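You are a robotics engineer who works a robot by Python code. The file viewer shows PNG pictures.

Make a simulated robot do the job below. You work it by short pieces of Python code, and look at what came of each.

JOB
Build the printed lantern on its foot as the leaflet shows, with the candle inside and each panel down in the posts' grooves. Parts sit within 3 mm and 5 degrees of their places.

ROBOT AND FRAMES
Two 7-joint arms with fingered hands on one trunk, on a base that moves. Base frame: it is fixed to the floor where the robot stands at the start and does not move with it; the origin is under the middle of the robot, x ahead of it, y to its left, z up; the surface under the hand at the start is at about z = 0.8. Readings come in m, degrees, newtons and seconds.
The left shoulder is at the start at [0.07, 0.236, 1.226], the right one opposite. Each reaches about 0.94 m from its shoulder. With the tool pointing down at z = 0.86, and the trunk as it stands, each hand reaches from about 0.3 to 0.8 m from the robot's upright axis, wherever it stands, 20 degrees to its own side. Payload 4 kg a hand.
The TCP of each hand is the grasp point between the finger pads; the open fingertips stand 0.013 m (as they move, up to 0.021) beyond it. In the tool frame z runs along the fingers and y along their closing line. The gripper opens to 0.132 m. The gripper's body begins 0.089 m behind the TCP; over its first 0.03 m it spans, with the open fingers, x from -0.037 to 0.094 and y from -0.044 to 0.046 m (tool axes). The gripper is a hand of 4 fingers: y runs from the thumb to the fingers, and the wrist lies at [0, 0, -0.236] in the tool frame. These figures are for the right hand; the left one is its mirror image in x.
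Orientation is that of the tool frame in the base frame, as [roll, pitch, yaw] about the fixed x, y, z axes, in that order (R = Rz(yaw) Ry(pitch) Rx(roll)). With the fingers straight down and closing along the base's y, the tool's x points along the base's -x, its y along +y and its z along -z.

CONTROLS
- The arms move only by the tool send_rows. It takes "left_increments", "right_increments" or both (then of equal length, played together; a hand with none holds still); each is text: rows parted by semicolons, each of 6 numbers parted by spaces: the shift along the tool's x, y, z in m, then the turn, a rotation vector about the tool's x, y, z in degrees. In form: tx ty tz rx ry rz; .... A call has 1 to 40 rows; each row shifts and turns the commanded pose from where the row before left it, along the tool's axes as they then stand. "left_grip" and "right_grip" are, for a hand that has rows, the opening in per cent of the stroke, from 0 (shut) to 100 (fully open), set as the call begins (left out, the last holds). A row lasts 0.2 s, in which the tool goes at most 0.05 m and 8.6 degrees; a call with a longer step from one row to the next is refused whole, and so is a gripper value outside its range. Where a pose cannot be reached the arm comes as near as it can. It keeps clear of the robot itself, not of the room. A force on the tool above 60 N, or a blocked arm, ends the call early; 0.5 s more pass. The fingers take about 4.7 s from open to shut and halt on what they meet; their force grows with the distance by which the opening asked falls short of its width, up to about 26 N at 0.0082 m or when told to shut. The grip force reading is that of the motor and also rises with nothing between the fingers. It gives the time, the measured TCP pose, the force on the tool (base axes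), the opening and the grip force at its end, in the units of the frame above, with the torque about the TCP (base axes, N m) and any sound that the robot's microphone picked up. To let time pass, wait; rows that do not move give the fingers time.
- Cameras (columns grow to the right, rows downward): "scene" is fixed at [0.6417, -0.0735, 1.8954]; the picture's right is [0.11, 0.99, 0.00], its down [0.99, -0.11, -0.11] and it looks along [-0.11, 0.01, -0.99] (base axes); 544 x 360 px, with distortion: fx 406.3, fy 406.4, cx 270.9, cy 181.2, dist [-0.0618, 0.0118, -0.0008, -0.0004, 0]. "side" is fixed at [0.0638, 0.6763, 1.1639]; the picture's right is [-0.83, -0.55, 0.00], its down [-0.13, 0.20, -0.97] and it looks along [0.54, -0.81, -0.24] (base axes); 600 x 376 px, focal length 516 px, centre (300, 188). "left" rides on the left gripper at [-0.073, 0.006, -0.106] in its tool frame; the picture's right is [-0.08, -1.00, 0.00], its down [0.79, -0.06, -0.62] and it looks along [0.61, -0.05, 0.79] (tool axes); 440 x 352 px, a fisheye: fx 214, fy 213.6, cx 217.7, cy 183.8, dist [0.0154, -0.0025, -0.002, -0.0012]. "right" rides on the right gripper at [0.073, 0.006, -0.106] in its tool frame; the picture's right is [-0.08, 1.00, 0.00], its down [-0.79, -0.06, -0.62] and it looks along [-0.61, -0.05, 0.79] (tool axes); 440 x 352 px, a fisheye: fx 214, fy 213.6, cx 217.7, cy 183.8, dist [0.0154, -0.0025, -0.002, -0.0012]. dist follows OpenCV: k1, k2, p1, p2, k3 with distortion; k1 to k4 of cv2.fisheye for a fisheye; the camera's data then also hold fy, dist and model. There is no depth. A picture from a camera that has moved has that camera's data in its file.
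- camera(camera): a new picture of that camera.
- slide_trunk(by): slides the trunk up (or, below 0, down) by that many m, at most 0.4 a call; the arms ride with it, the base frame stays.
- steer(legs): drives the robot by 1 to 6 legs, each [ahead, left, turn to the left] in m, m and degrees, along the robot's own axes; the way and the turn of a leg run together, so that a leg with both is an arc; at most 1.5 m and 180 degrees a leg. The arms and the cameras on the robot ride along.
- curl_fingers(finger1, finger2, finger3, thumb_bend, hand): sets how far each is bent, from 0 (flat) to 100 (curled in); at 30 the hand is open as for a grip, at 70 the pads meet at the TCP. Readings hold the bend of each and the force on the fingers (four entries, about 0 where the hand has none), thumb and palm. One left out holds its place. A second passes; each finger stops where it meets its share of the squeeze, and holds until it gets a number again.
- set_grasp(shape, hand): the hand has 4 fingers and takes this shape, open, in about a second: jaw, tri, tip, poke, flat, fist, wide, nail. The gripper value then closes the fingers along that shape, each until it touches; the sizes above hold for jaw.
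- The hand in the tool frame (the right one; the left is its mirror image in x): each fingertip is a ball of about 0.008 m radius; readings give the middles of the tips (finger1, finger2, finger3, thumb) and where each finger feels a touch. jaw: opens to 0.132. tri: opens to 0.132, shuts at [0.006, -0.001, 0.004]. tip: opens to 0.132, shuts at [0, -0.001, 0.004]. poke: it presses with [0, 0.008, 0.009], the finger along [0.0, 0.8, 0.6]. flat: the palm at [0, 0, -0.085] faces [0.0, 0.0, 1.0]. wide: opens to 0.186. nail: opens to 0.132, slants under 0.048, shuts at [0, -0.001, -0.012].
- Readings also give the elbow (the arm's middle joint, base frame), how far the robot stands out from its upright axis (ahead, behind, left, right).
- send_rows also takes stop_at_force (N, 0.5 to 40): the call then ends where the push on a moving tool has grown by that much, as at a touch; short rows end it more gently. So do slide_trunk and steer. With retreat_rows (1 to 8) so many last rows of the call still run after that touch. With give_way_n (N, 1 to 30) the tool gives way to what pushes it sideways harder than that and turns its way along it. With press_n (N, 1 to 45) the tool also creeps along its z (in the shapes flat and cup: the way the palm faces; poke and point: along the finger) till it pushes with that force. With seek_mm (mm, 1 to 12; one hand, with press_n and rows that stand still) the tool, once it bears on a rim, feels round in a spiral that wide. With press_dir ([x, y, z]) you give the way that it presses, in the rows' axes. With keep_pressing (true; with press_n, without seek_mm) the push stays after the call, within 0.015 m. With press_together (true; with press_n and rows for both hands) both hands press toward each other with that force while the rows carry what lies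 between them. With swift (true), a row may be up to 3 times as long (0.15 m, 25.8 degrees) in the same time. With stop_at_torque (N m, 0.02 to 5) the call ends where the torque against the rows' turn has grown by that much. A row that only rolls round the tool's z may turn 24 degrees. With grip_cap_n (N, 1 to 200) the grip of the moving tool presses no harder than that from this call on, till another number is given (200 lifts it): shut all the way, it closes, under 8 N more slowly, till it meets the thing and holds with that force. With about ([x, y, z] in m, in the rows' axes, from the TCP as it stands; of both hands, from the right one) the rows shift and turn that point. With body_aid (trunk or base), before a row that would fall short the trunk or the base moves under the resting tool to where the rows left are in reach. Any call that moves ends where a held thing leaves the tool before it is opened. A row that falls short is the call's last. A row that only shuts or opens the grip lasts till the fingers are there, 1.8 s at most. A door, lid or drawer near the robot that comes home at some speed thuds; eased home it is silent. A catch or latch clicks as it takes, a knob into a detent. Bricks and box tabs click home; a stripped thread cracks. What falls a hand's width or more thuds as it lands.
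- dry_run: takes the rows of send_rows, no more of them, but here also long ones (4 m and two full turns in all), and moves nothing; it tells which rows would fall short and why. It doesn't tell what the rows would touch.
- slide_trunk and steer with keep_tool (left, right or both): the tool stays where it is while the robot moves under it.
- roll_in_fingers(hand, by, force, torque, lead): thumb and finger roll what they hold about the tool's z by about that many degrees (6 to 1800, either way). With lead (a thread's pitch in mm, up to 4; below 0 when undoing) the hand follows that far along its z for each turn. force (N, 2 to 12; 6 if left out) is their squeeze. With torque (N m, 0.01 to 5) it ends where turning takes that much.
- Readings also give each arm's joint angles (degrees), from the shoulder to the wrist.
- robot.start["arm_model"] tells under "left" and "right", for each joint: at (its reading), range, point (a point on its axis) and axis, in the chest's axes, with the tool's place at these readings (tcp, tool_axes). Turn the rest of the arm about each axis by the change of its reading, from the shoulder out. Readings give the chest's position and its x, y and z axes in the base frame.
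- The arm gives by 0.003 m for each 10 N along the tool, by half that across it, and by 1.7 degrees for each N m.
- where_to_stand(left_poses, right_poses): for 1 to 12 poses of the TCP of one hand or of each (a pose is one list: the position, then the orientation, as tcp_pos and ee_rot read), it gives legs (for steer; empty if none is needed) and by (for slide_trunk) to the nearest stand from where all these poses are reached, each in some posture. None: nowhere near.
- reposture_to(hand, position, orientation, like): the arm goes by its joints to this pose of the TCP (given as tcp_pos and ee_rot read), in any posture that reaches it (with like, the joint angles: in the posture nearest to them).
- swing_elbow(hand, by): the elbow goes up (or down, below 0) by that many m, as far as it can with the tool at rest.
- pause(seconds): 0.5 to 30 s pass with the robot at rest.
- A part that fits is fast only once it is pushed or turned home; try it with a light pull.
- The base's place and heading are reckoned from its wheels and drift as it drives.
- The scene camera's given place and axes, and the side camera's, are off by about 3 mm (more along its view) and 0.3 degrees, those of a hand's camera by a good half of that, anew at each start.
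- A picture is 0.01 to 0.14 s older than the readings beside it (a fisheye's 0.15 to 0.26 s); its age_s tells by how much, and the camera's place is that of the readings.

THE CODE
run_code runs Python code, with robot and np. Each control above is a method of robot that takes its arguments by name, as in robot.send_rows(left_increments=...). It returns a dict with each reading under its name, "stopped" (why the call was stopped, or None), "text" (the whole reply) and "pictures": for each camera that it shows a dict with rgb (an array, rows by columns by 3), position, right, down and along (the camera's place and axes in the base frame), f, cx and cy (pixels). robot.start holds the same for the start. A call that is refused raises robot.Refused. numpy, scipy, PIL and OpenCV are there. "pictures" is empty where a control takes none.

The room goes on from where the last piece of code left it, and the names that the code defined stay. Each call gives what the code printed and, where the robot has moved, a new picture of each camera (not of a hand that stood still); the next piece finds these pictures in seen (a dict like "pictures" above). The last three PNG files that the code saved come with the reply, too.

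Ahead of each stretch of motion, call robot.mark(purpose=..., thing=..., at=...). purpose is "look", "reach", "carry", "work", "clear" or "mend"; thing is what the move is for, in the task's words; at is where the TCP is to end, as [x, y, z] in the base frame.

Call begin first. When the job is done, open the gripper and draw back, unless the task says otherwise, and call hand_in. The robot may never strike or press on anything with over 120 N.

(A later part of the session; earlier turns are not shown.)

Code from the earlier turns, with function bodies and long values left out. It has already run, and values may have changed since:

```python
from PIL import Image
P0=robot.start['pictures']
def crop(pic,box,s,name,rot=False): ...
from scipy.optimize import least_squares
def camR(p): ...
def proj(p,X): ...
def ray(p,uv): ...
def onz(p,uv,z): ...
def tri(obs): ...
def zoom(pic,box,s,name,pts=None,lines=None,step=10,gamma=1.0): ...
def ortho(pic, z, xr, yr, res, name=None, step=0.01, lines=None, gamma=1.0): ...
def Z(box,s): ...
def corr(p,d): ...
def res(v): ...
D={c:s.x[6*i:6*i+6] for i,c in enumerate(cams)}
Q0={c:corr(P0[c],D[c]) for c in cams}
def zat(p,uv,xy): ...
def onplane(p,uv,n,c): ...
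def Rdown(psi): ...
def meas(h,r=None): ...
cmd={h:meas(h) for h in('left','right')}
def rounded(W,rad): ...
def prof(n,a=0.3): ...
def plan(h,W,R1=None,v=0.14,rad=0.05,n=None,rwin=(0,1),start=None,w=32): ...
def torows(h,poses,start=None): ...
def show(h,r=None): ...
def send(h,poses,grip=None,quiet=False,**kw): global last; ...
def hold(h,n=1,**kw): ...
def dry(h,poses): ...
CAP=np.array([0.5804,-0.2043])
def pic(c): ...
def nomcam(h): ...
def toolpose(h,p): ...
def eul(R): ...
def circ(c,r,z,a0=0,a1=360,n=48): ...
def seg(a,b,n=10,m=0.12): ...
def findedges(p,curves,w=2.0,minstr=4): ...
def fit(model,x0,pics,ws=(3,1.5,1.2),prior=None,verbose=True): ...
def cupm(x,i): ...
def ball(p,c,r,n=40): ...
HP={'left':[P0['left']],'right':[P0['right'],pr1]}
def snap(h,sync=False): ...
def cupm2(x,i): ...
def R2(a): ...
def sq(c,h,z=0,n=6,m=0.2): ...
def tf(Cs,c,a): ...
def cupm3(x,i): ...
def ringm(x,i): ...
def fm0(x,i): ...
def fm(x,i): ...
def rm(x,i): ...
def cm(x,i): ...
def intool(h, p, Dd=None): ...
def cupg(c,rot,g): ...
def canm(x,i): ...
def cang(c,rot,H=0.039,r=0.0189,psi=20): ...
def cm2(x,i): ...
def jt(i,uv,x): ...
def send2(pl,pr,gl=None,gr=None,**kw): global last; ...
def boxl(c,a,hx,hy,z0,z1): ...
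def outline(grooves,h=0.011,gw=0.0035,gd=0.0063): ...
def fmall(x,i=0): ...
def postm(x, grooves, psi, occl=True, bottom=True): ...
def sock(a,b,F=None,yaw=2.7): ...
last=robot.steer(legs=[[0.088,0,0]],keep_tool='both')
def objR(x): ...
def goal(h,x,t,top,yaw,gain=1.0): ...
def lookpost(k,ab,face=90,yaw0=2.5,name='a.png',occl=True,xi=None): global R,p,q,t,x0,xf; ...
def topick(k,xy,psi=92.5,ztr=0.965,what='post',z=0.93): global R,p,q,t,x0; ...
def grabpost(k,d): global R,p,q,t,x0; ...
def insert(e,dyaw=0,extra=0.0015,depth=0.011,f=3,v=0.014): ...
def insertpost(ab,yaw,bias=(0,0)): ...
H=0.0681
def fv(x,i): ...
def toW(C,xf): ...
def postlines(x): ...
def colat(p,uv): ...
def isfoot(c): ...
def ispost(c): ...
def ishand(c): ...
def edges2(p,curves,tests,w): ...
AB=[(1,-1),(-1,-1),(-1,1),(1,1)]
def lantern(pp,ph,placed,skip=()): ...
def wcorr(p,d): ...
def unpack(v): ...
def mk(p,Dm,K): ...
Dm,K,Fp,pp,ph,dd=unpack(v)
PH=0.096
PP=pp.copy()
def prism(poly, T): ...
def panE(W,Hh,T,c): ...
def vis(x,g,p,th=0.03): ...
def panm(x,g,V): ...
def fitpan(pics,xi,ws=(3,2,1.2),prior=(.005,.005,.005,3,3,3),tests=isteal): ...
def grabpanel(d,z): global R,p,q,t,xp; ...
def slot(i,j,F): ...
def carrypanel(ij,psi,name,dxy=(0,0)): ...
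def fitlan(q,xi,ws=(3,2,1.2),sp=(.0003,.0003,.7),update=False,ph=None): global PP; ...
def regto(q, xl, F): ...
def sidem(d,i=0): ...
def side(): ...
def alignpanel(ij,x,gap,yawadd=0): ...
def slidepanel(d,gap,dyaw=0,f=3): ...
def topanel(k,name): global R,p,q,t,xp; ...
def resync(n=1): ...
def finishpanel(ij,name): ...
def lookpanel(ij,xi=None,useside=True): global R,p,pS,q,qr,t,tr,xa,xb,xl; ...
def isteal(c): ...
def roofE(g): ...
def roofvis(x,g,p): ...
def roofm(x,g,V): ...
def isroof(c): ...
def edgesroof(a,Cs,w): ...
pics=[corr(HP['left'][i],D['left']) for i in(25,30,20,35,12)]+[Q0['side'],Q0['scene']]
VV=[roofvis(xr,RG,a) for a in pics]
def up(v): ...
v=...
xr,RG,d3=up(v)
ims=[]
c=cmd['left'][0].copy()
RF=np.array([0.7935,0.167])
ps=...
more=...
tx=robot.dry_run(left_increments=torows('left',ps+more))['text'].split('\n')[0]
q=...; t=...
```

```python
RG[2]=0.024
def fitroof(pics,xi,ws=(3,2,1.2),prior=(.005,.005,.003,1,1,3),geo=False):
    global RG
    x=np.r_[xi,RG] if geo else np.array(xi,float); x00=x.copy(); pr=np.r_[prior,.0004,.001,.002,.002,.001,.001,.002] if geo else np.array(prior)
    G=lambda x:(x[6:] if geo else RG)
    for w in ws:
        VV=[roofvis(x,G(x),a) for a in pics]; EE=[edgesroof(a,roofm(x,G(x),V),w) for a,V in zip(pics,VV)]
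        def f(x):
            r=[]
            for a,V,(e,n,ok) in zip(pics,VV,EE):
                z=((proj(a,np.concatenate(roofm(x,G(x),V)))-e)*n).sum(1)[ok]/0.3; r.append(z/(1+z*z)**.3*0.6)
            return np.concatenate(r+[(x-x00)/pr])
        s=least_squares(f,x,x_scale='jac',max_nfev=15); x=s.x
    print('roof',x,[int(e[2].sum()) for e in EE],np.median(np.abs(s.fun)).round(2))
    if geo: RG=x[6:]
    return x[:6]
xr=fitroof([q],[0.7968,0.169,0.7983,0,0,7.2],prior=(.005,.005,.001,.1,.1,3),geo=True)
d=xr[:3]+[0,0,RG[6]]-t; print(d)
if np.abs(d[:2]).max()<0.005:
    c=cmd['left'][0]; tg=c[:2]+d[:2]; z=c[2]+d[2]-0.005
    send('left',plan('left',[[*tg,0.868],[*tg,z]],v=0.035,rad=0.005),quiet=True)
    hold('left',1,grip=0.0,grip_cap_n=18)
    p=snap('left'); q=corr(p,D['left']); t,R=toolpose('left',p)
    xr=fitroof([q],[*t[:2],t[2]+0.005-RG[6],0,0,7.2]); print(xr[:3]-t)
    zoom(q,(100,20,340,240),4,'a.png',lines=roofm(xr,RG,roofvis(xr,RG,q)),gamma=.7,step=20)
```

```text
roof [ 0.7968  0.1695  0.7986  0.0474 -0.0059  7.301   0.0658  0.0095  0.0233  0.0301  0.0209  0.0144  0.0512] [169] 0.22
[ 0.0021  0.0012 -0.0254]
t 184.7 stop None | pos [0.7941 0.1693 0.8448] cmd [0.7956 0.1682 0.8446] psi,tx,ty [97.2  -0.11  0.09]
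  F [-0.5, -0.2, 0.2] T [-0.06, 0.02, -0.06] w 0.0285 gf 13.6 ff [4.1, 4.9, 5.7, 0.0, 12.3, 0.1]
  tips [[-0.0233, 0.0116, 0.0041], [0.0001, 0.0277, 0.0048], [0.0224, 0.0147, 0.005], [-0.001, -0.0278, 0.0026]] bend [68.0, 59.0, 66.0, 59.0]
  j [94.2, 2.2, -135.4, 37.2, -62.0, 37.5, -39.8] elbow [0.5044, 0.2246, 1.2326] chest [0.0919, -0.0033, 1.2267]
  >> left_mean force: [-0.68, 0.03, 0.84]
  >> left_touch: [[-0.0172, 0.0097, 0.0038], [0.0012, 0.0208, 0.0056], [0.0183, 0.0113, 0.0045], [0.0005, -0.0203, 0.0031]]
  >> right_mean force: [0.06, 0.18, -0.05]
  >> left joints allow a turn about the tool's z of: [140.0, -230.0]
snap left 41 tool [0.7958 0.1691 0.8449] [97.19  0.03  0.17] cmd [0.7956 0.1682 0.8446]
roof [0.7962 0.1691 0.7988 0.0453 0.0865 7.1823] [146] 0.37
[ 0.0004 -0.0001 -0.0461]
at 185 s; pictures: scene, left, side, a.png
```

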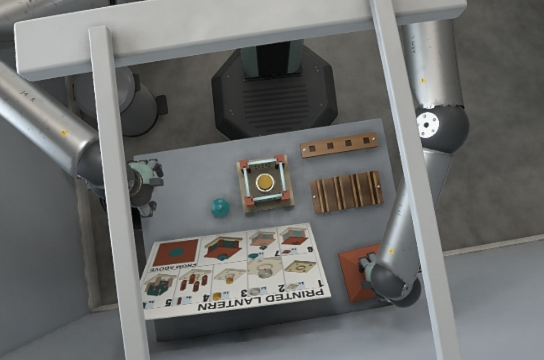

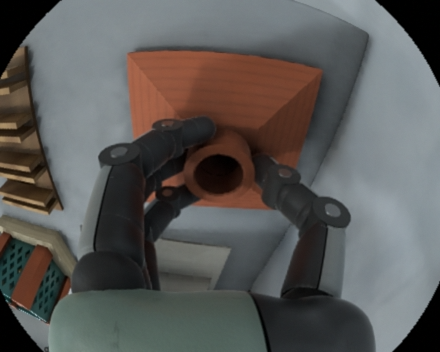

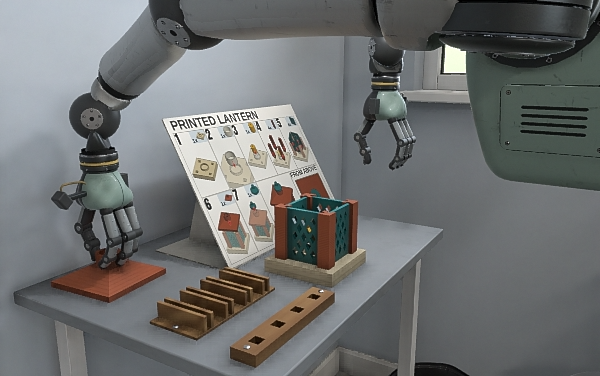

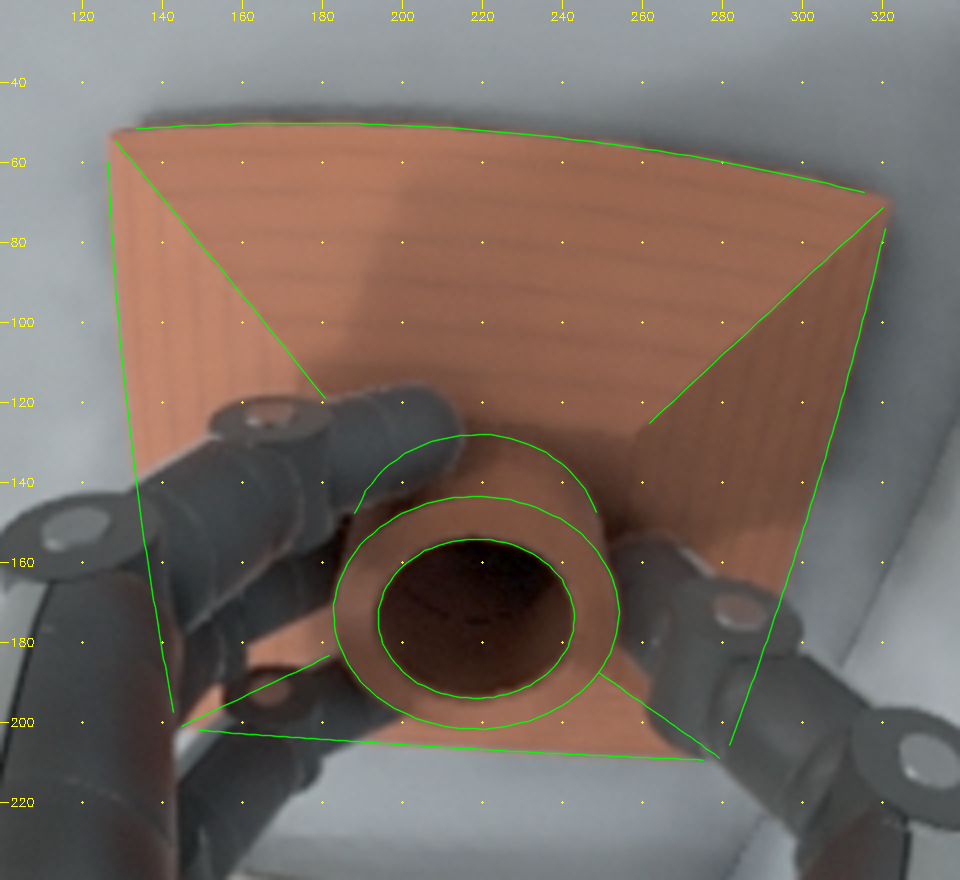

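```python
resync(); c=cmd['left'][0].copy(); relr=xr[:3]-t
LC=Fp[:3]+R2(Fp[3])@np.r_[PP[:,:2].mean(0),0]; s=LC[:2]-relr[:2]
ps=[(c+[0,0,z],cmd['left'][1]) for z in(0.002,0.007)]
ps+=plan('left',[[c[0],c[1],0.93],[0.60,0.155,1.005],[*s,1.005],[*s,0.979]],Rdown(92.4),v=0.11,rad=[0.05,0.09,0.022],rwin=(0.15,0.9),start=ps[-1])
tx=robot.dry_run(left_increments=torows('left',ps))['text'].split('\n')[0]; print(len(ps),tx)
P=np.array([a for a,b in ps]); lx=0.647+(P[:,2]-0.046-0.80)*0.153/0.262
print('leaflet gap',np.maximum(lx-(P[:,0]+0.075),P[:,1]-0.075-0.03).min())
if 'short' not in tx:
    robot.mark(purpose='carry',thing='roof',at=[*s,0.962])
    send('left',ps+[ps[-1]])
    p=snap('left'); q=corr(p,D['left']); t,R=toolpose('left',p)
    xr=fitroof([q],[*(t+relr),0,0,2.4],prior=(.005,.005,.003,3,3,3)); print(xr[:3]-t)
    zoom(q,(100,0,340,240),4,'a.png',lines=roofm(xr,RG,roofvis(xr,RG,q))+fmall(Fp)[:4],gamma=.7,step=20)
    pS=side(); zoom(pS,(255,155,385,245),9,'b.png',gamma=.7)
    pR=snap('right'); zoom(pR,(170,205,290,305),8,'c.png',gamma=.8);
```

```text
resync [-0.0007  0.001   0.0003]
26 every row is in reach
leaflet gap 0.03897936664397539
t 190.8 stop None | pos [ 0.5306 -0.0794  0.977 ] cmd [ 0.531  -0.0781  0.979 ] psi,tx,ty [92.7  0.  -0.1]
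  F [-0.1, -0.2, -4.6] T [-0.01, -0.01, -0.05] w 0.0276 gf 17.1 ff [3.9, 5.9, 8.2, 0.0, 14.8, 0.0]
  tips [[-0.0224, 0.0122, 0.004], [0.0001, 0.0277, 0.0048], [0.0228, 0.0136, 0.0051], [0.0001, -0.0268, 0.0028]] bend [68.0, 59.0, 66.0, 59.0]
  j [116.5, -1.5, -107.8, 98.5, -67.7, 23.2, 13.1] elbow [0.4715, 0.1939, 1.3728] chest [0.0917, -0.0022, 1.2268]
  >> left_touch: [[-0.0167, 0.0099, 0.005], [0.0008, 0.021, 0.0053], [0.0187, 0.0113, 0.0042], [0.0006, -0.0219, 0.0039]]
  >> left joints allow a turn about the tool's z of: [200.0, -160.0]
snap left 42 tool [ 0.5313 -0.0788  0.979 ] [92.7   0.01 -0.15] cmd [ 0.531  -0.0781  0.979 ]
roof [ 0.5322 -0.0783  0.9326  0.7962 -1.1025  3.8718] [142] 0.42
[ 0.0009  0.0005 -0.0465]
snap right 20 tool [ 0.5294 -0.347   0.9598] [89.98  0.25  0.23] cmd [ 0.53  -0.345  0.96 ]
at 191 s; pictures: scene, left, side, a.png, b.png, c.png
```

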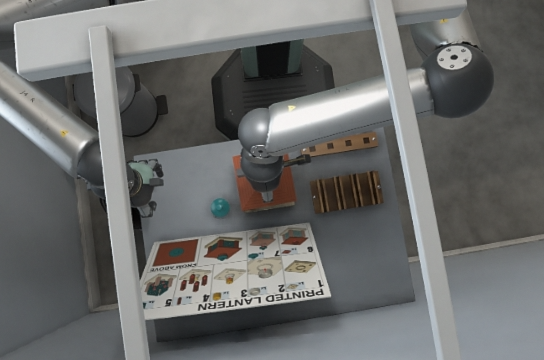

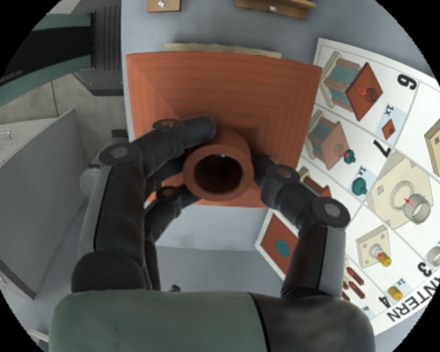

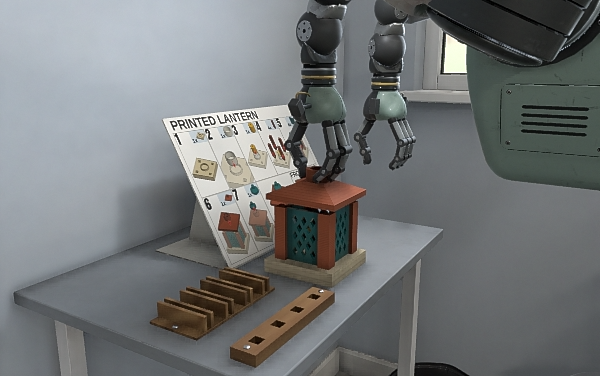

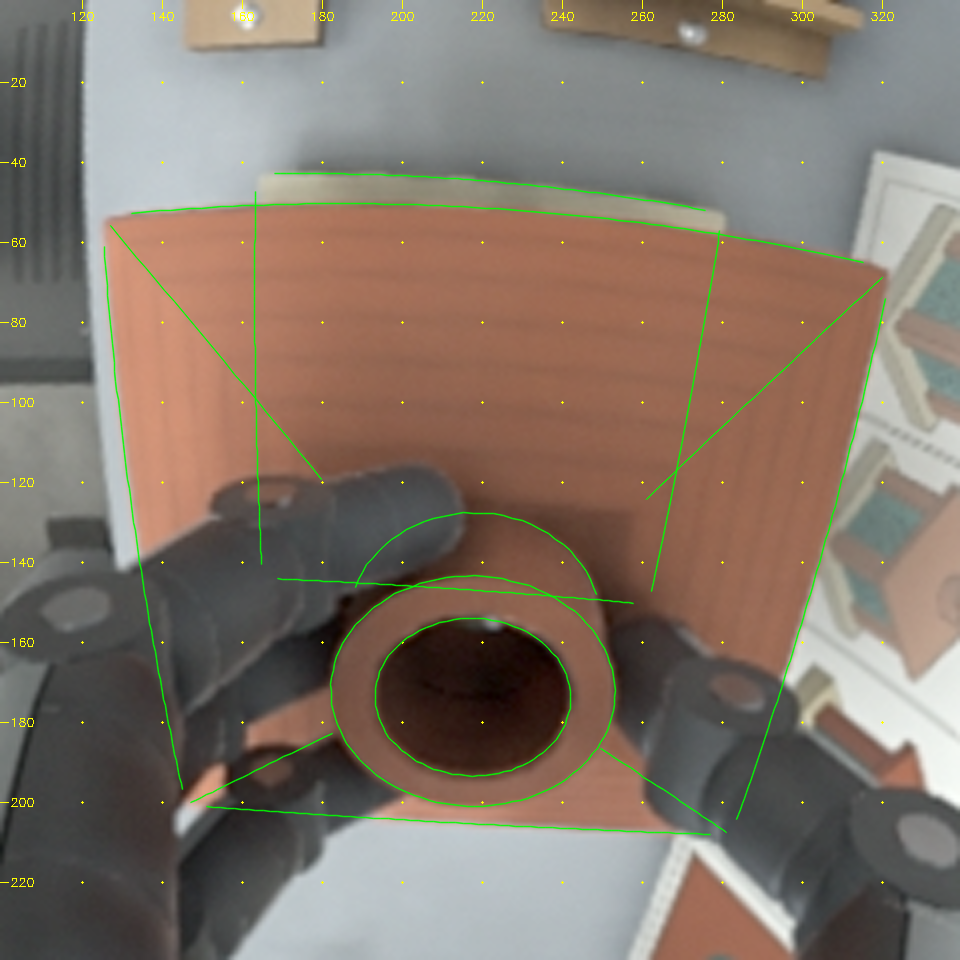

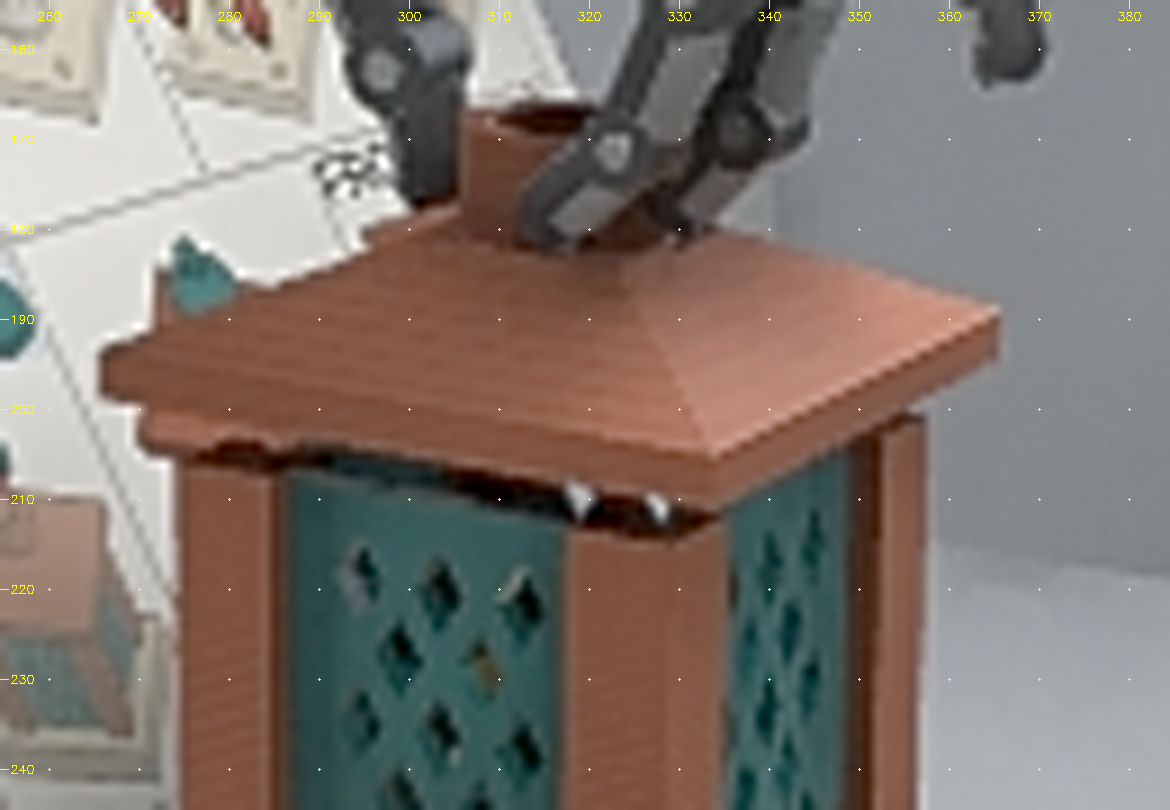

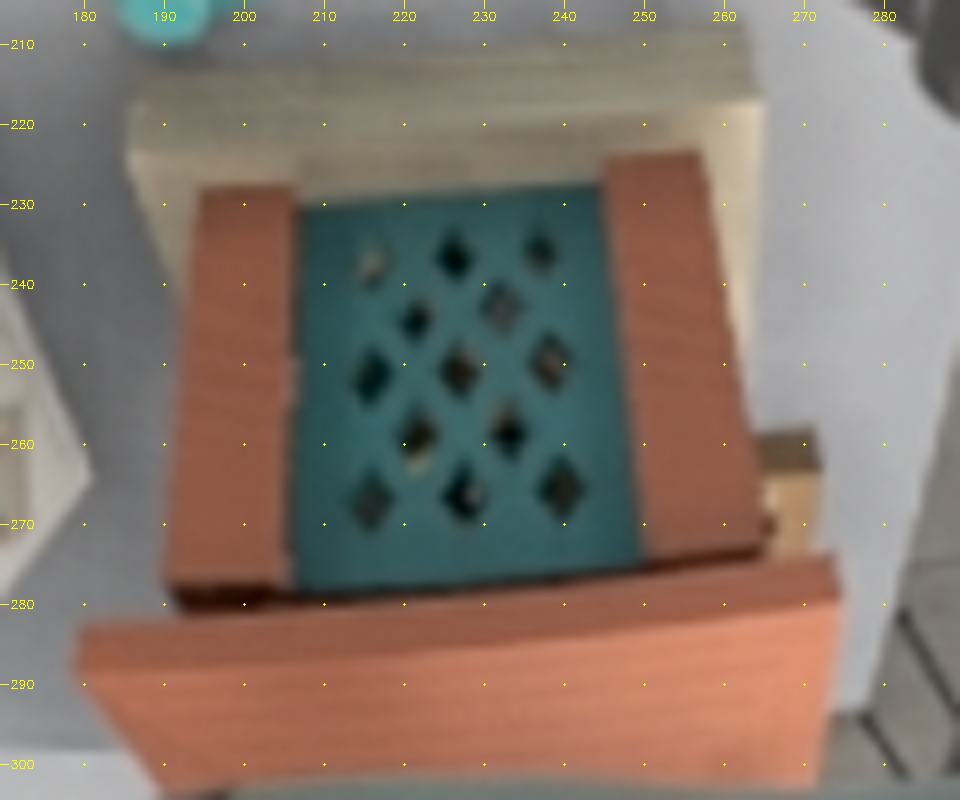

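```python
def strip(x,i): return tf([seg([H,H,0],[-H,H,0],30,0.03),seg([H,H-0.0015,0],[H,H-0.005,0],8,0),seg([-H,H-0.0015,0],[-H,H-0.007,0],8,0)],[x[0],x[1],Fp[2]],Fp[3])
xs_=fit(strip,Fp[:2],[q],ws=(2,1.2)); xl=np.r_[xs_,Fp[2:]]; qr=regto(q,xl,Fp); tr=t-xl[:3]+Fp[:3]
qR=corr(pR,D['right'])
def rightm(d,i=0):
    h=.011; Cs=[seg([H,-H,0],[-H,-H,0],20),seg([H,-H,0],[H,-0.04,0],6),seg([-H,-H,0],[-H,0.0,0],10)]
    for j in(0,1):
        a,b=AB[j]; Cs+=tf([seg([h,-h,0],[h,-h,PH],16),seg([-h,-h,0],[-h,-h,PH],16),seg([-h,-h,0],[h,-h,0],6),seg([-h,-h,PH],[h,-h,PH],6)],[a*.044+PP[j][0],b*.044+PP[j][1],0],PP[j][2])
    return tf(Cs,Fp[:3]+d,Fp[3])
dr=fit(rightm,[0,0,0],[qR],ws=(2,1.2,1)); qR=wcorr(qR,np.r_[-dr,0,0,0])
xi=np.r_[xr[:3]-xl[:3]+Fp[:3],xr[3:]]; pr=(.005,.005,.003,3,3,3)
x1=fitroof([qr],xi,prior=pr,ws=(1.5,1.2)); x2=fitroof([pS,qR],xi,prior=pr,ws=(1.5,1.2)); x3=fitroof([qr,pS,qR],xi,prior=pr,ws=(1.5,1.2))
for x in(x1,x2,x3): print(x[:3]-LC-[0,0,PH],x[3:])
a=zoom(pS,(255,155,385,245),6,None,lines=roofm(x3,RG,roofvis(x3,RG,pS))+sidem(np.zeros(3)),gamma=.7)
b=zoom(qR,(170,215,290,305),6,None,lines=roofm(x3,RG,roofvis(x3,RG,qR))+rightm(np.zeros(3)),gamma=.8)
Image.fromarray(np.hstack([a,b])).save('a.png')
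```

```text
fit [ 0.5325 -0.0782] n 46 med 0.206
fit [-0.0023 -0.0019  0.0007] n 118 med 0.108
roof [ 0.5313 -0.0784  0.9326  0.7862 -1.1009  3.8707] [142] 0.39
roof [ 0.5312 -0.0788  0.931   0.6873 -1.0182  3.9   ] [147, 81] 0.35
roof [ 0.5313 -0.0793  0.9312  0.6238 -1.1073  3.7849] [130, 144, 80] 0.44
[-0.0001 -0.0002  0.0137] [ 0.7862 -1.1009  3.8707]
[-0.0001 -0.0006  0.0121] [ 0.6873 -1.0182  3.9   ]
[-0.     -0.0011  0.0124] [ 0.6238 -1.1073  3.7849]
at 191 s; pictures: a.png
```

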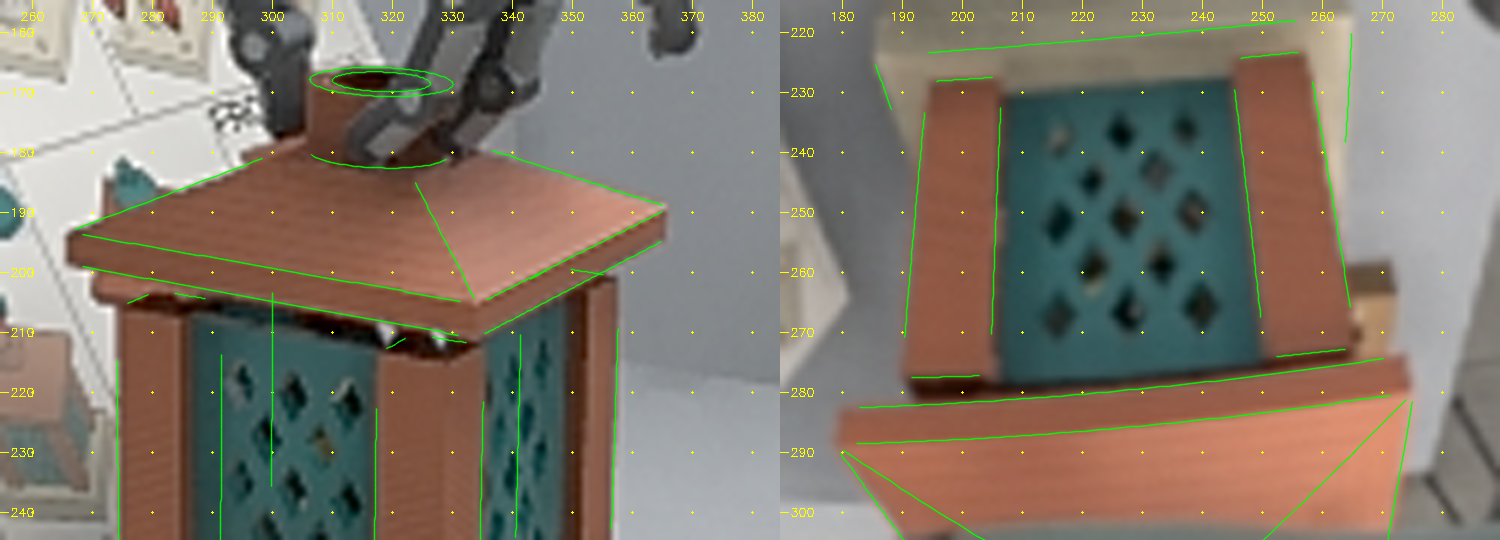

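```python
x=np.r_[0.5313,-0.0787,0.9316,0.7,-1.07,3.85]
g1,R1=goal('left',x,tr,LC+[0,0,PH+0.006],2.35); print(g1-cmd['left'][0],eul(R1))
ps=plan('left',[g1],R1,n=4,v=0.02)+[(g1-[0,0,z],R1) for z in np.arange(1,9)*0.002]
send('left',ps,stop_at_force=5)
def lookroof():
    global p,q,t,R,pS,qR,x1,x2,xl,qr,tr
    p=snap('left'); q=corr(p,D['left']); t,R=toolpose('left',p); pS=side()
    qR=corr(pic('right'),D['right']); dr=fit(rightm,[-0.002,-0.002,0.0007],[qR],ws=(2,1.2,1),prior=[.002]*3); qR=wcorr(qR,np.r_[-dr,0,0,0])
    xs_=fit(strip,Fp[:2],[q],ws=(2,1.2)); xl=np.r_[xs_,Fp[2:]]; qr=regto(q,xl,Fp); tr=t-xl[:3]+Fp[:3]
    x1=fitroof([qr],[*(tr+relr),0,0,2.4],prior=pr); x2=fitroof([pS,qR],x1-[0,0,.001,0,0,0],prior=pr,ws=(1.5,1.2))
    for x in(x1,x2): print(x[:3]-LC-[0,0,PH],x[3:])
    a=zoom(pS,(255,155,385,245),6,None,gamma=.7); b=zoom(qR,(170,215,290,305),6,None,gamma=.8)
    Image.fromarray(np.hstack([a,b])).save('a.png')
lookroof()
```

```text
[ 0.001   0.0011 -0.0067] [90.8936 -0.6717  1.088 ]
t 193.8 stop stopped in row 12 (left hand): the force on the tool changed by as much as was asked; the commanded pose now lies on the row's line, as far along as the tool got | pos [ 0.5313 -0.0779  0.9586] cmd [ 0.5313 -0.0779  0.9586] psi,tx,ty [90.89 -0.62  1.09]
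  F [-0.1, -0.8, -3.3] T [-0.02, -0.02, -0.03] w 0.0276 gf 18.4 ff [3.9, 5.7, 8.6, 0.1, 15.4, 0.1]
  tips [[-0.0224, 0.0122, 0.004], [0.0001, 0.0277, 0.0048], [0.0228, 0.0136, 0.0051], [0.0001, -0.0268, 0.0028]] bend [68.0, 59.0, 66.0, 59.0]
  j [114.3, -1.2, -109.2, 98.0, -66.3, 22.2, 10.6] elbow [0.48, 0.2001, 1.3596] chest [0.0916, -0.0022, 1.2268]
  >> left_touch: [[-0.0178, 0.0105, 0.005], [0.0014, 0.0214, 0.0054], [0.0186, 0.0105, 0.0053], [0.0006, -0.0205, 0.0029]]
  >> left joints allow a turn about the tool's z of: [200.0, -160.0]
  >> stopped in row 12 (left hand): the force on the tool changed by as much as was asked; the commanded pose now lies on the row's line, as far along as the tool got
snap left 43 tool [ 0.5322 -0.0778  0.9595] [90.87 -0.51  1.04] cmd [ 0.5313 -0.0779  0.9586]
fit [-0.0026 -0.0015  0.0002] n 119 med 0.155
fit [ 0.5324 -0.0788] n 46 med 0.19
roof [ 0.5314 -0.0773  0.9134  0.1752 -0.0329  2.1436] [148] 0.35
roof [ 0.5311 -0.0772  0.9123 -0.0502  0.1162  2.3373] [148, 114] 0.36
[-0.      0.0009 -0.0055] [ 0.1752 -0.0329  2.1436]
[-0.0003  0.001  -0.0066] [-0.0502  0.1162  2.3373]
at 194 s; pictures: scene, left, side, a.png
```

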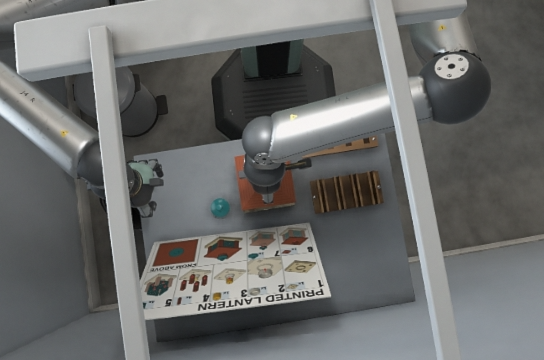

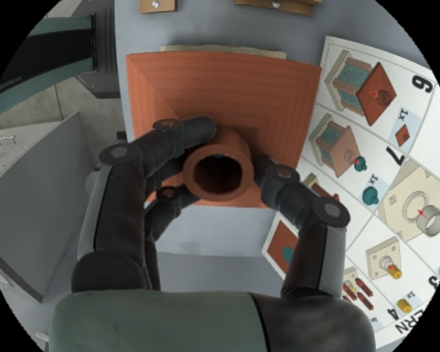

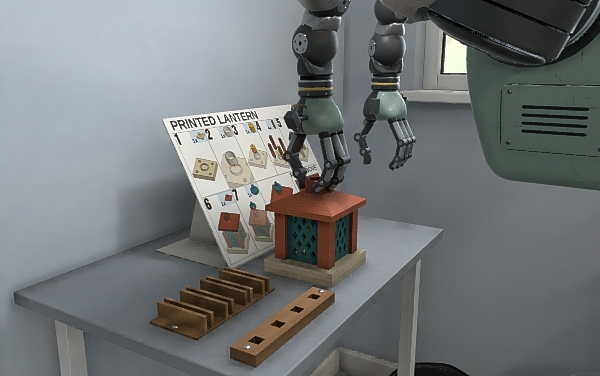

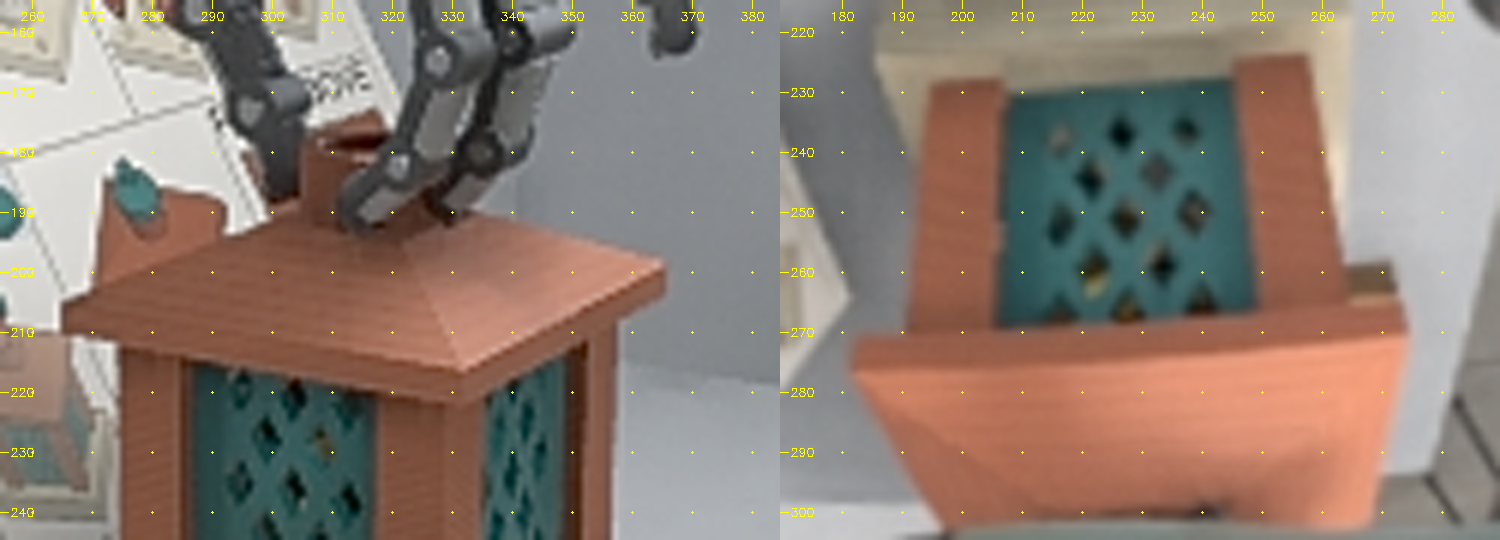

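```python
def capm(x,g,a):
    # origin: knob top centre. g: knob radius, knob base depth, rim radius, rim depth, lower radius, lower depth
    Cs=[circ((0,0),g[0],0,a+90,a+270,16),circ((0,0),g[0],-g[1],a-70,a+70,12),circ((0,0),g[2],-g[3],a-60,a+60,20),circ((0,0),g[2],-g[3],a+85,a+140,12),circ((0,0),g[2],-g[3],a-140,a-85,12),circ((0,0),g[4],-g[5],a-45,a+45,16)]
    for s in(1,-1):
        u=g[0]*np.array([np.cos(np.radians(a+s*87)),np.sin(np.radians(a+s*87)),0]); Cs.append(seg(u,u-[0,0,g[1]],6))
    return [objR(x).apply(C)+x[:3] for C in Cs]
def azim(p,x): o=p['position']-x[:3]; return np.degrees(np.arctan2(o[1],o[0]))
pics=[corr(HP['right'][i],D['right']) for i in(3,4,9,10,11)]+[corr(HP['left'][19],D['left']),Q0['side']]
xc=np.r_[0.581,-0.2035,0.8415,0,0,0]; CG=np.array([0.008,0.0135,0.025,0.025,0.022,0.031]); A=[azim(a,xc) for a in pics]
v=fit(lambda v,i:capm(np.r_[v[:3]+v[9+3*i:12+3*i],0,0,0],v[3:9],A[i]),np.r_[xc[:3],CG,np.zeros(21)],pics,ws=(2,1.5,1),prior=[1]*9+[0.0004]*21,verbose=False)
xc[:3]=v[:3]; CG=v[3:9]; print(xc,CG,v[9:].reshape(-1,3))
ims=[]
for i in(0,2,4,5,6,1):
    a=pics[i]; m=proj(a,np.r_[CAP,0.822]).astype(int); ims.append(zoom(a,(m[0]-33,m[1]-33,m[0]+33,m[1]+33),6,None,gamma=.7,lines=capm(np.r_[v[:3]+v[9+3*i:12+3*i],0,0,0],CG,A[i])))
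Image.fromarray(np.vstack([np.hstack(ims[:3]),np.hstack(ims[3:])])).save('b.png')
```

```text
[ 0.5818 -0.204   0.843   0.      0.      0.    ] [0.0079 0.0137 0.0248 0.0238 0.0239 0.0341] [[ 0.0018  0.0002 -0.0003]
 [-0.0001  0.0006  0.0004]
 [ 0.0006  0.0004  0.0001]
 [ 0.001  -0.0005  0.0006]
 [-0.0009 -0.0001 -0.0009]
 [-0.0003 -0.0013  0.0004]
 [-0.0005 -0.     -0.0013]]
at 194 s; pictures: b.png
```

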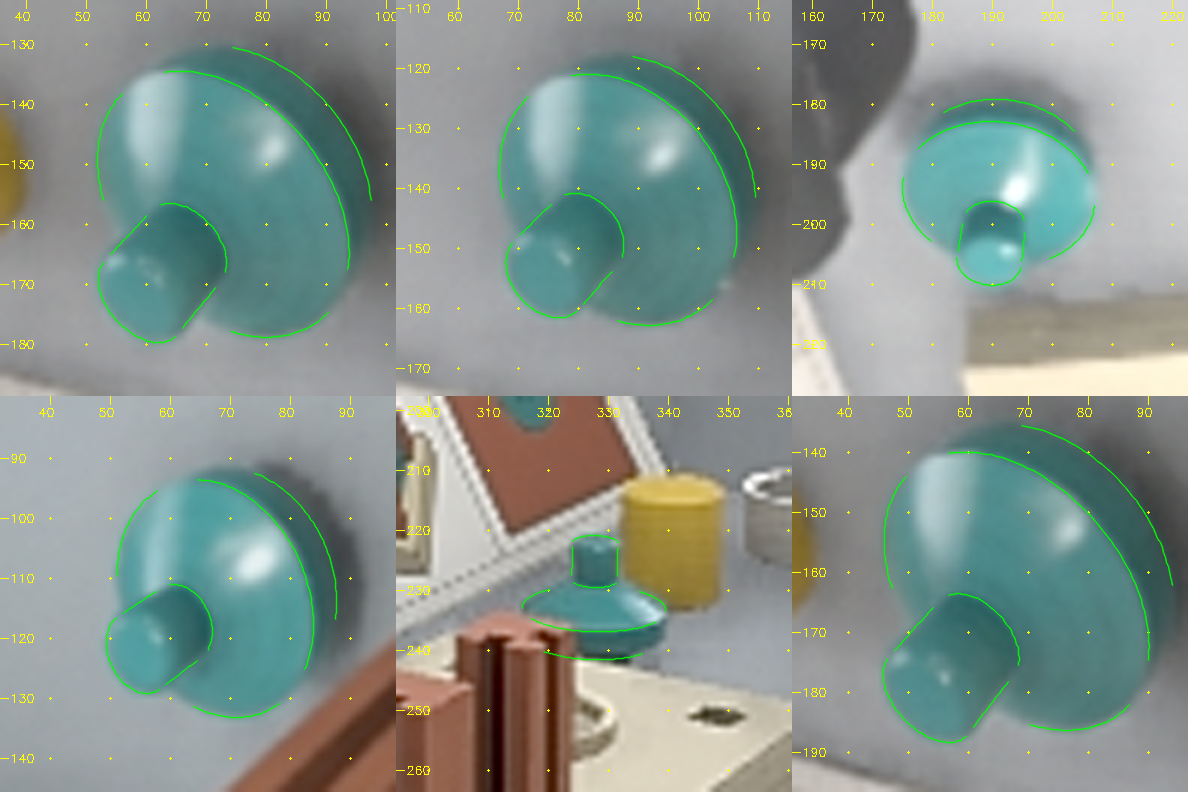

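```python
resync(); c=cmd['left'][0].copy(); LP=[0.53,0.14,1.03]; CP=np.array([0.5803,-0.2045])
pl=[(c+[0,0,z],cmd['left'][1]) for z in(0.003,0.010)]
pl+=plan('left',[[c[0],c[1],1.025],LP],Rdown(92),v=0.14,rad=0.04,start=pl[-1])
pr_=plan('right',[[*CP,0.945],[*CP,0.862]],v=0.1,rad=0.07,n=len(pl)+2)
pl+=[pl[-1]]*(len(pr_)-len(pl))
tx=robot.dry_run(left_increments=torows('left',pl),right_increments=torows('right',pr_))['text'].split('\n')[0]; print(len(pl),tx)
if 'short' not in tx:
    robot.mark(purpose='clear',thing='roof',at=LP)
    hold('left',1,grip=0.056,quiet=True)
    robot.mark(purpose='reach',thing='cap',at=[*CP,0.8205])
    send2(pl,pr_,gr=0.066)
    p=snap('right'); q=corr(p,D['right']); t,R=toolpose('right',p)
    CG[4:]=[0.0248,0.030]
    xc=np.r_[fit(lambda v,i:capm(np.r_[v,0,0,0],CG,-90),[0.5795,-0.205,0.8425],[q],ws=(4,2,1.2),prior=[1,1,.0005]),0,0,0]; print(xc[:3]-t)
    zoom(q,(150,80,300,210),5,'a.png',lines=capm(xc,CG,-90),gamma=.8)
```

```text
resync [0.0004 0.     0.0005]
14 every row is in reach
t 200.0 stop None | pos [0.5302 0.1389 1.0292] cmd [0.53 0.14 1.03] psi,tx,ty [92.    0.09  0.2 ]
  F [-0.2, -0.2, 0.3] T [0.02, -0.01, -0.02] w 0.0567 gf 0.1 ff [0.0, 0.0, 0.1, 0.0, 0.0, 0.0]
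  tips [[-0.0226, 0.0356, 0.0052], [0.0006, 0.0365, 0.0047], [0.0228, 0.0355, 0.0048], [-0.0002, -0.0375, 0.0031]] bend [53.0, 53.0, 53.0, 53.0]
  j [129.0, 32.2, -115.7, 121.4, -70.1, 25.8, -1.7] elbow [0.4066, 0.3962, 1.4108] chest [0.0909, -0.0005, 1.2267]
  >> left joints allow a turn about the tool's z of: [170.0, -170.0]
  >> right joints allow a turn about the tool's z of: [190.0, -160.0]
t 200.0 stop None | pos [ 0.5791 -0.2052  0.8623] cmd [ 0.5803 -0.2045  0.862 ] psi,tx,ty [89.9  0.1 -0. ]
  F [-0.5, 0.8, 1.2] T [-0.01, -0.01, 0.01] w 0.0654 gf 0.0 ff [0.0, 0.0, 0.1, 0.0, 0.0, 0.0]
  tips [[0.0229, 0.041, 0.0044], [0.0004, 0.0401, 0.0059], [-0.0226, 0.0419, 0.0057], [0.0001, -0.0417, 0.004]] bend [50.0, 50.0, 50.0, 50.0]
  j [109.8, 35.6, -127.4, 110.2, -60.7, 6.6, -18.9] elbow [0.4441, -0.4181, 1.3114] chest [0.0909, -0.0005, 1.2267]
  >> left joints allow a turn about the tool's z of: [170.0, -170.0]
  >> right joints allow a turn about the tool's z of: [190.0, -160.0]
snap right 21 tool [ 0.579  -0.205   0.8617] [90.04  0.06  0.07] cmd [ 0.5803 -0.2045  0.862 ]
fit [ 0.5795 -0.2068  0.8433] n 80 med 0.229
[ 0.0004 -0.0018 -0.0184]
at 200 s; pictures: scene, right, left, side, a.png
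```

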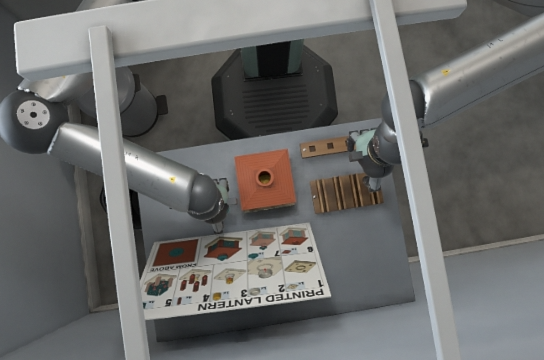

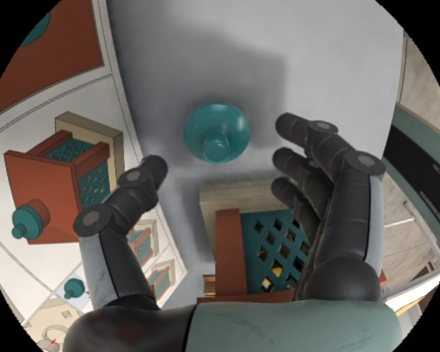

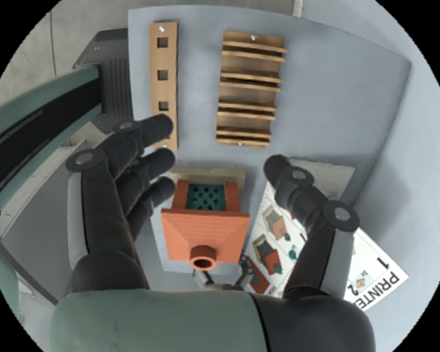

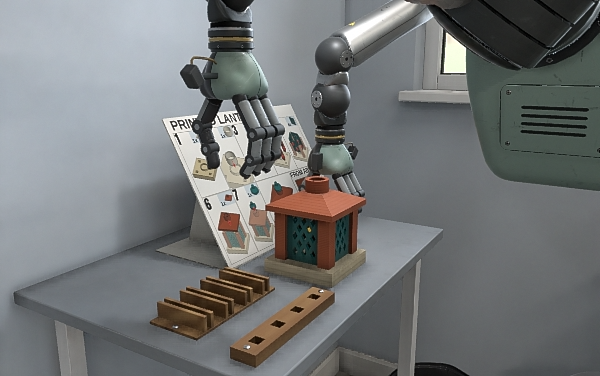

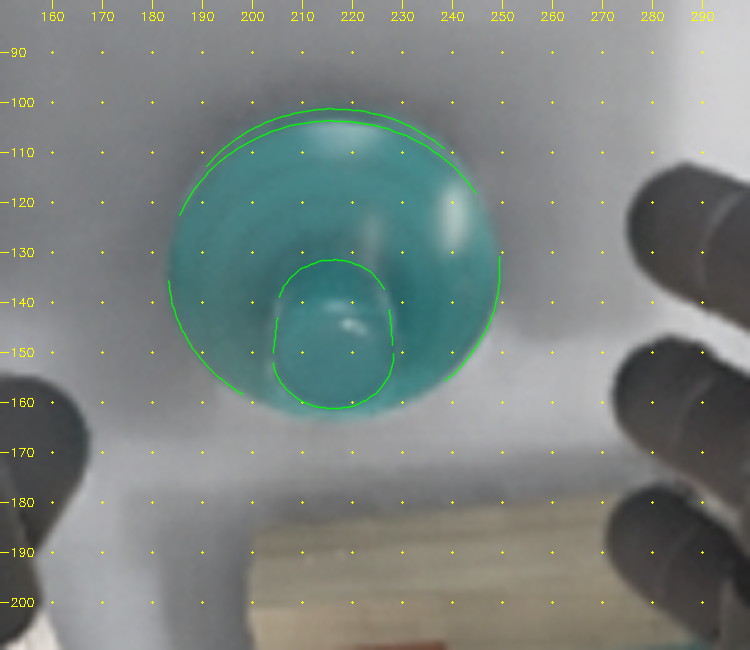

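```python
tg=cmd['right'][0][:2]+[0.0008,-0.0020]
send('right',plan('right',[[*tg,0.853],[*tg,0.8208]],v=0.022,rad=0.006),stop_at_force=4,quiet=True)
print(last['stopped'])
if not last['stopped']:
    hold('right',1,grip=0.0,grip_cap_n=10)
p=snap('right'); q=corr(p,D['right']); t,R=toolpose('right',p)
xc=np.r_[fit(lambda v,i:capm(np.r_[v,0,0,0],CG,-90),[*t[:2],0.843],[q],ws=(4,2,1.2),prior=[1,1,.0005]),0,0,0]; print(xc[:3]-t)
zoom(q,(150,100,300,230),5,'a.png',lines=capm(xc,CG,-90),gamma=.8);
```

```text
None
t 204.9 stop None | pos [ 0.5807 -0.2072  0.8209] cmd [ 0.5811 -0.2065  0.8208] psi,tx,ty [89.9  0.   0. ]
  F [1.1, 0.2, 0.2] T [-0.02, 0.02, -0.03] w 0.0397 gf 7.0 ff [2.1, 2.5, 2.7, 0.0, 7.1, 0.0]
  tips [[0.0227, 0.018, 0.0045], [0.0003, 0.0302, 0.0048], [-0.0233, 0.0209, 0.0053], [0.0001, -0.0331, 0.0029]] bend [64.0, 57.0, 62.0, 55.0]
  j [103.2, 35.7, -126.2, 106.9, -59.7, 2.2, -21.5] elbow [0.4507, -0.4178, 1.2765] chest [0.0909, -0.0005, 1.2266]
  >> left_mean force: [-0.12, -0.07, 0.02]
  >> right_mean force: [0.07, -0.11, 0.08]
  >> right_touch: [[0.0183, 0.0142, 0.0051], [0.0002, 0.0228, 0.005], [-0.0189, 0.0168, 0.0046], [0.0, -0.0259, 0.0032]]
  >> right joints allow a turn about the tool's z of: [200.0, -150.0]
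snap right 22 tool [ 0.5801 -0.2075  0.8206] [89.94  0.11  0.11] cmd [ 0.5811 -0.2065  0.8208]
fit [ 0.5795 -0.2053  0.8429] n 73 med 0.327
[-0.0006  0.0022  0.0223]
at 205 s; pictures: scene, right, side, a.png
```

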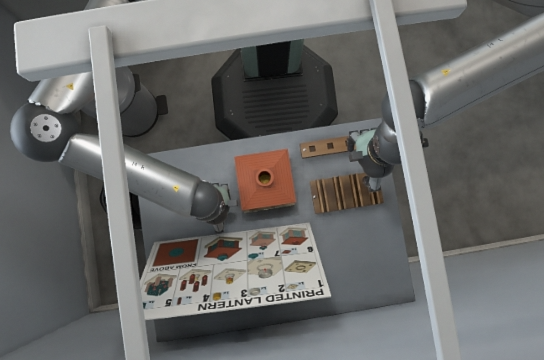

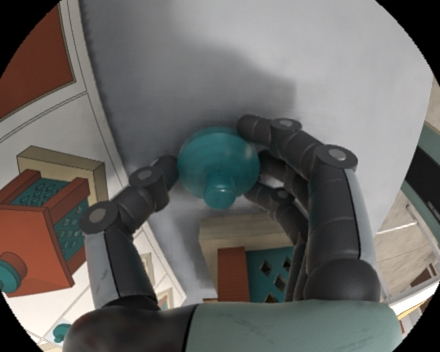

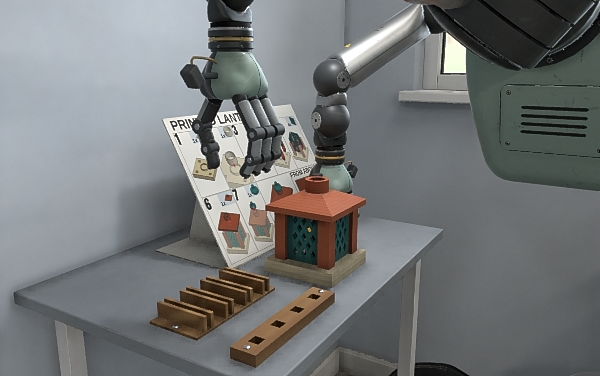

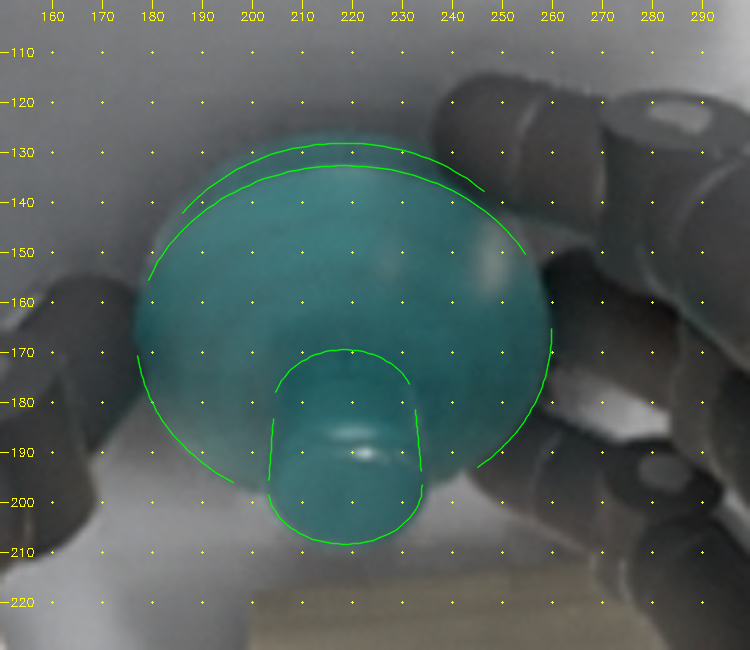

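```python
CG[5]=0.032; relc=xc[:3]-t; c=cmd['right'][0].copy(); s=[0.5306,-0.0804]
ps=[(c+[0,0,z],cmd['right'][1]) for z in(0.002,0.008)]
ps+=plan('right',[[c[0],c[1],1.02],[*s,1.02],[*s,0.9935]],v=0.11,rad=[0.055,0.022],start=ps[-1])
tx=robot.dry_run(right_increments=torows('right',ps))['text'].split('\n')[0]; print(len(ps),tx)
if 'short' not in tx:
    robot.mark(purpose='carry',thing='cap',at=[*s,0.974])
    send('right',ps+[ps[-1]])
    p=snap('right'); q=corr(p,D['right']); t,R=toolpose('right',p); pL=corr(snap('left'),D['left']); pS=side()
    zoom(q,(130,30,310,230),4,'a.png',gamma=.8)
    zoom(pL,(155,205,255,295),9,'b.png',gamma=.8)
    zoom(pS,(285,135,355,205),11,'c.png',gamma=.7)
```

```text
17 every row is in reach
t 208.8 stop None | pos [ 0.5307 -0.0807  0.9946] cmd [ 0.5306 -0.0804  0.9935] psi,tx,ty [90.   0.   0.1]
  F [-0.6, -0.4, -0.3] T [0.01, 0.0, 0.02] w 0.0394 gf 10.4 ff [2.2, 3.1, 3.6, 0.0, 8.3, 0.1]
  tips [[0.0227, 0.018, 0.0045], [0.0, 0.029, 0.0052], [-0.0233, 0.0209, 0.0053], [0.0001, -0.0331, 0.0029]] bend [64.0, 57.0, 62.0, 55.0]
  j [121.8, 23.3, -112.8, 118.0, -67.9, 21.1, 3.1] elbow [0.4439, -0.348, 1.3894] chest [0.0919, -0.0013, 1.2278]
  >> right_touch: [[0.0181, 0.0142, 0.0044], [-0.0009, 0.0233, 0.0053], [-0.0187, 0.0167, 0.0049], [-0.0006, -0.0258, 0.0029]]
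  >> right joints allow a turn about the tool's z of: [170.0, -180.0]
snap right 23 tool [ 0.5312 -0.0815  0.9955] [90.03  0.01  0.12] cmd [ 0.5306 -0.0804  0.9935]
snap left 44 tool [0.531  0.14   1.0296] [91.91 -0.    0.19] cmd [0.53 0.14 1.03]
at 209 s; pictures: scene, right, side, a.png, b.png, c.png
```

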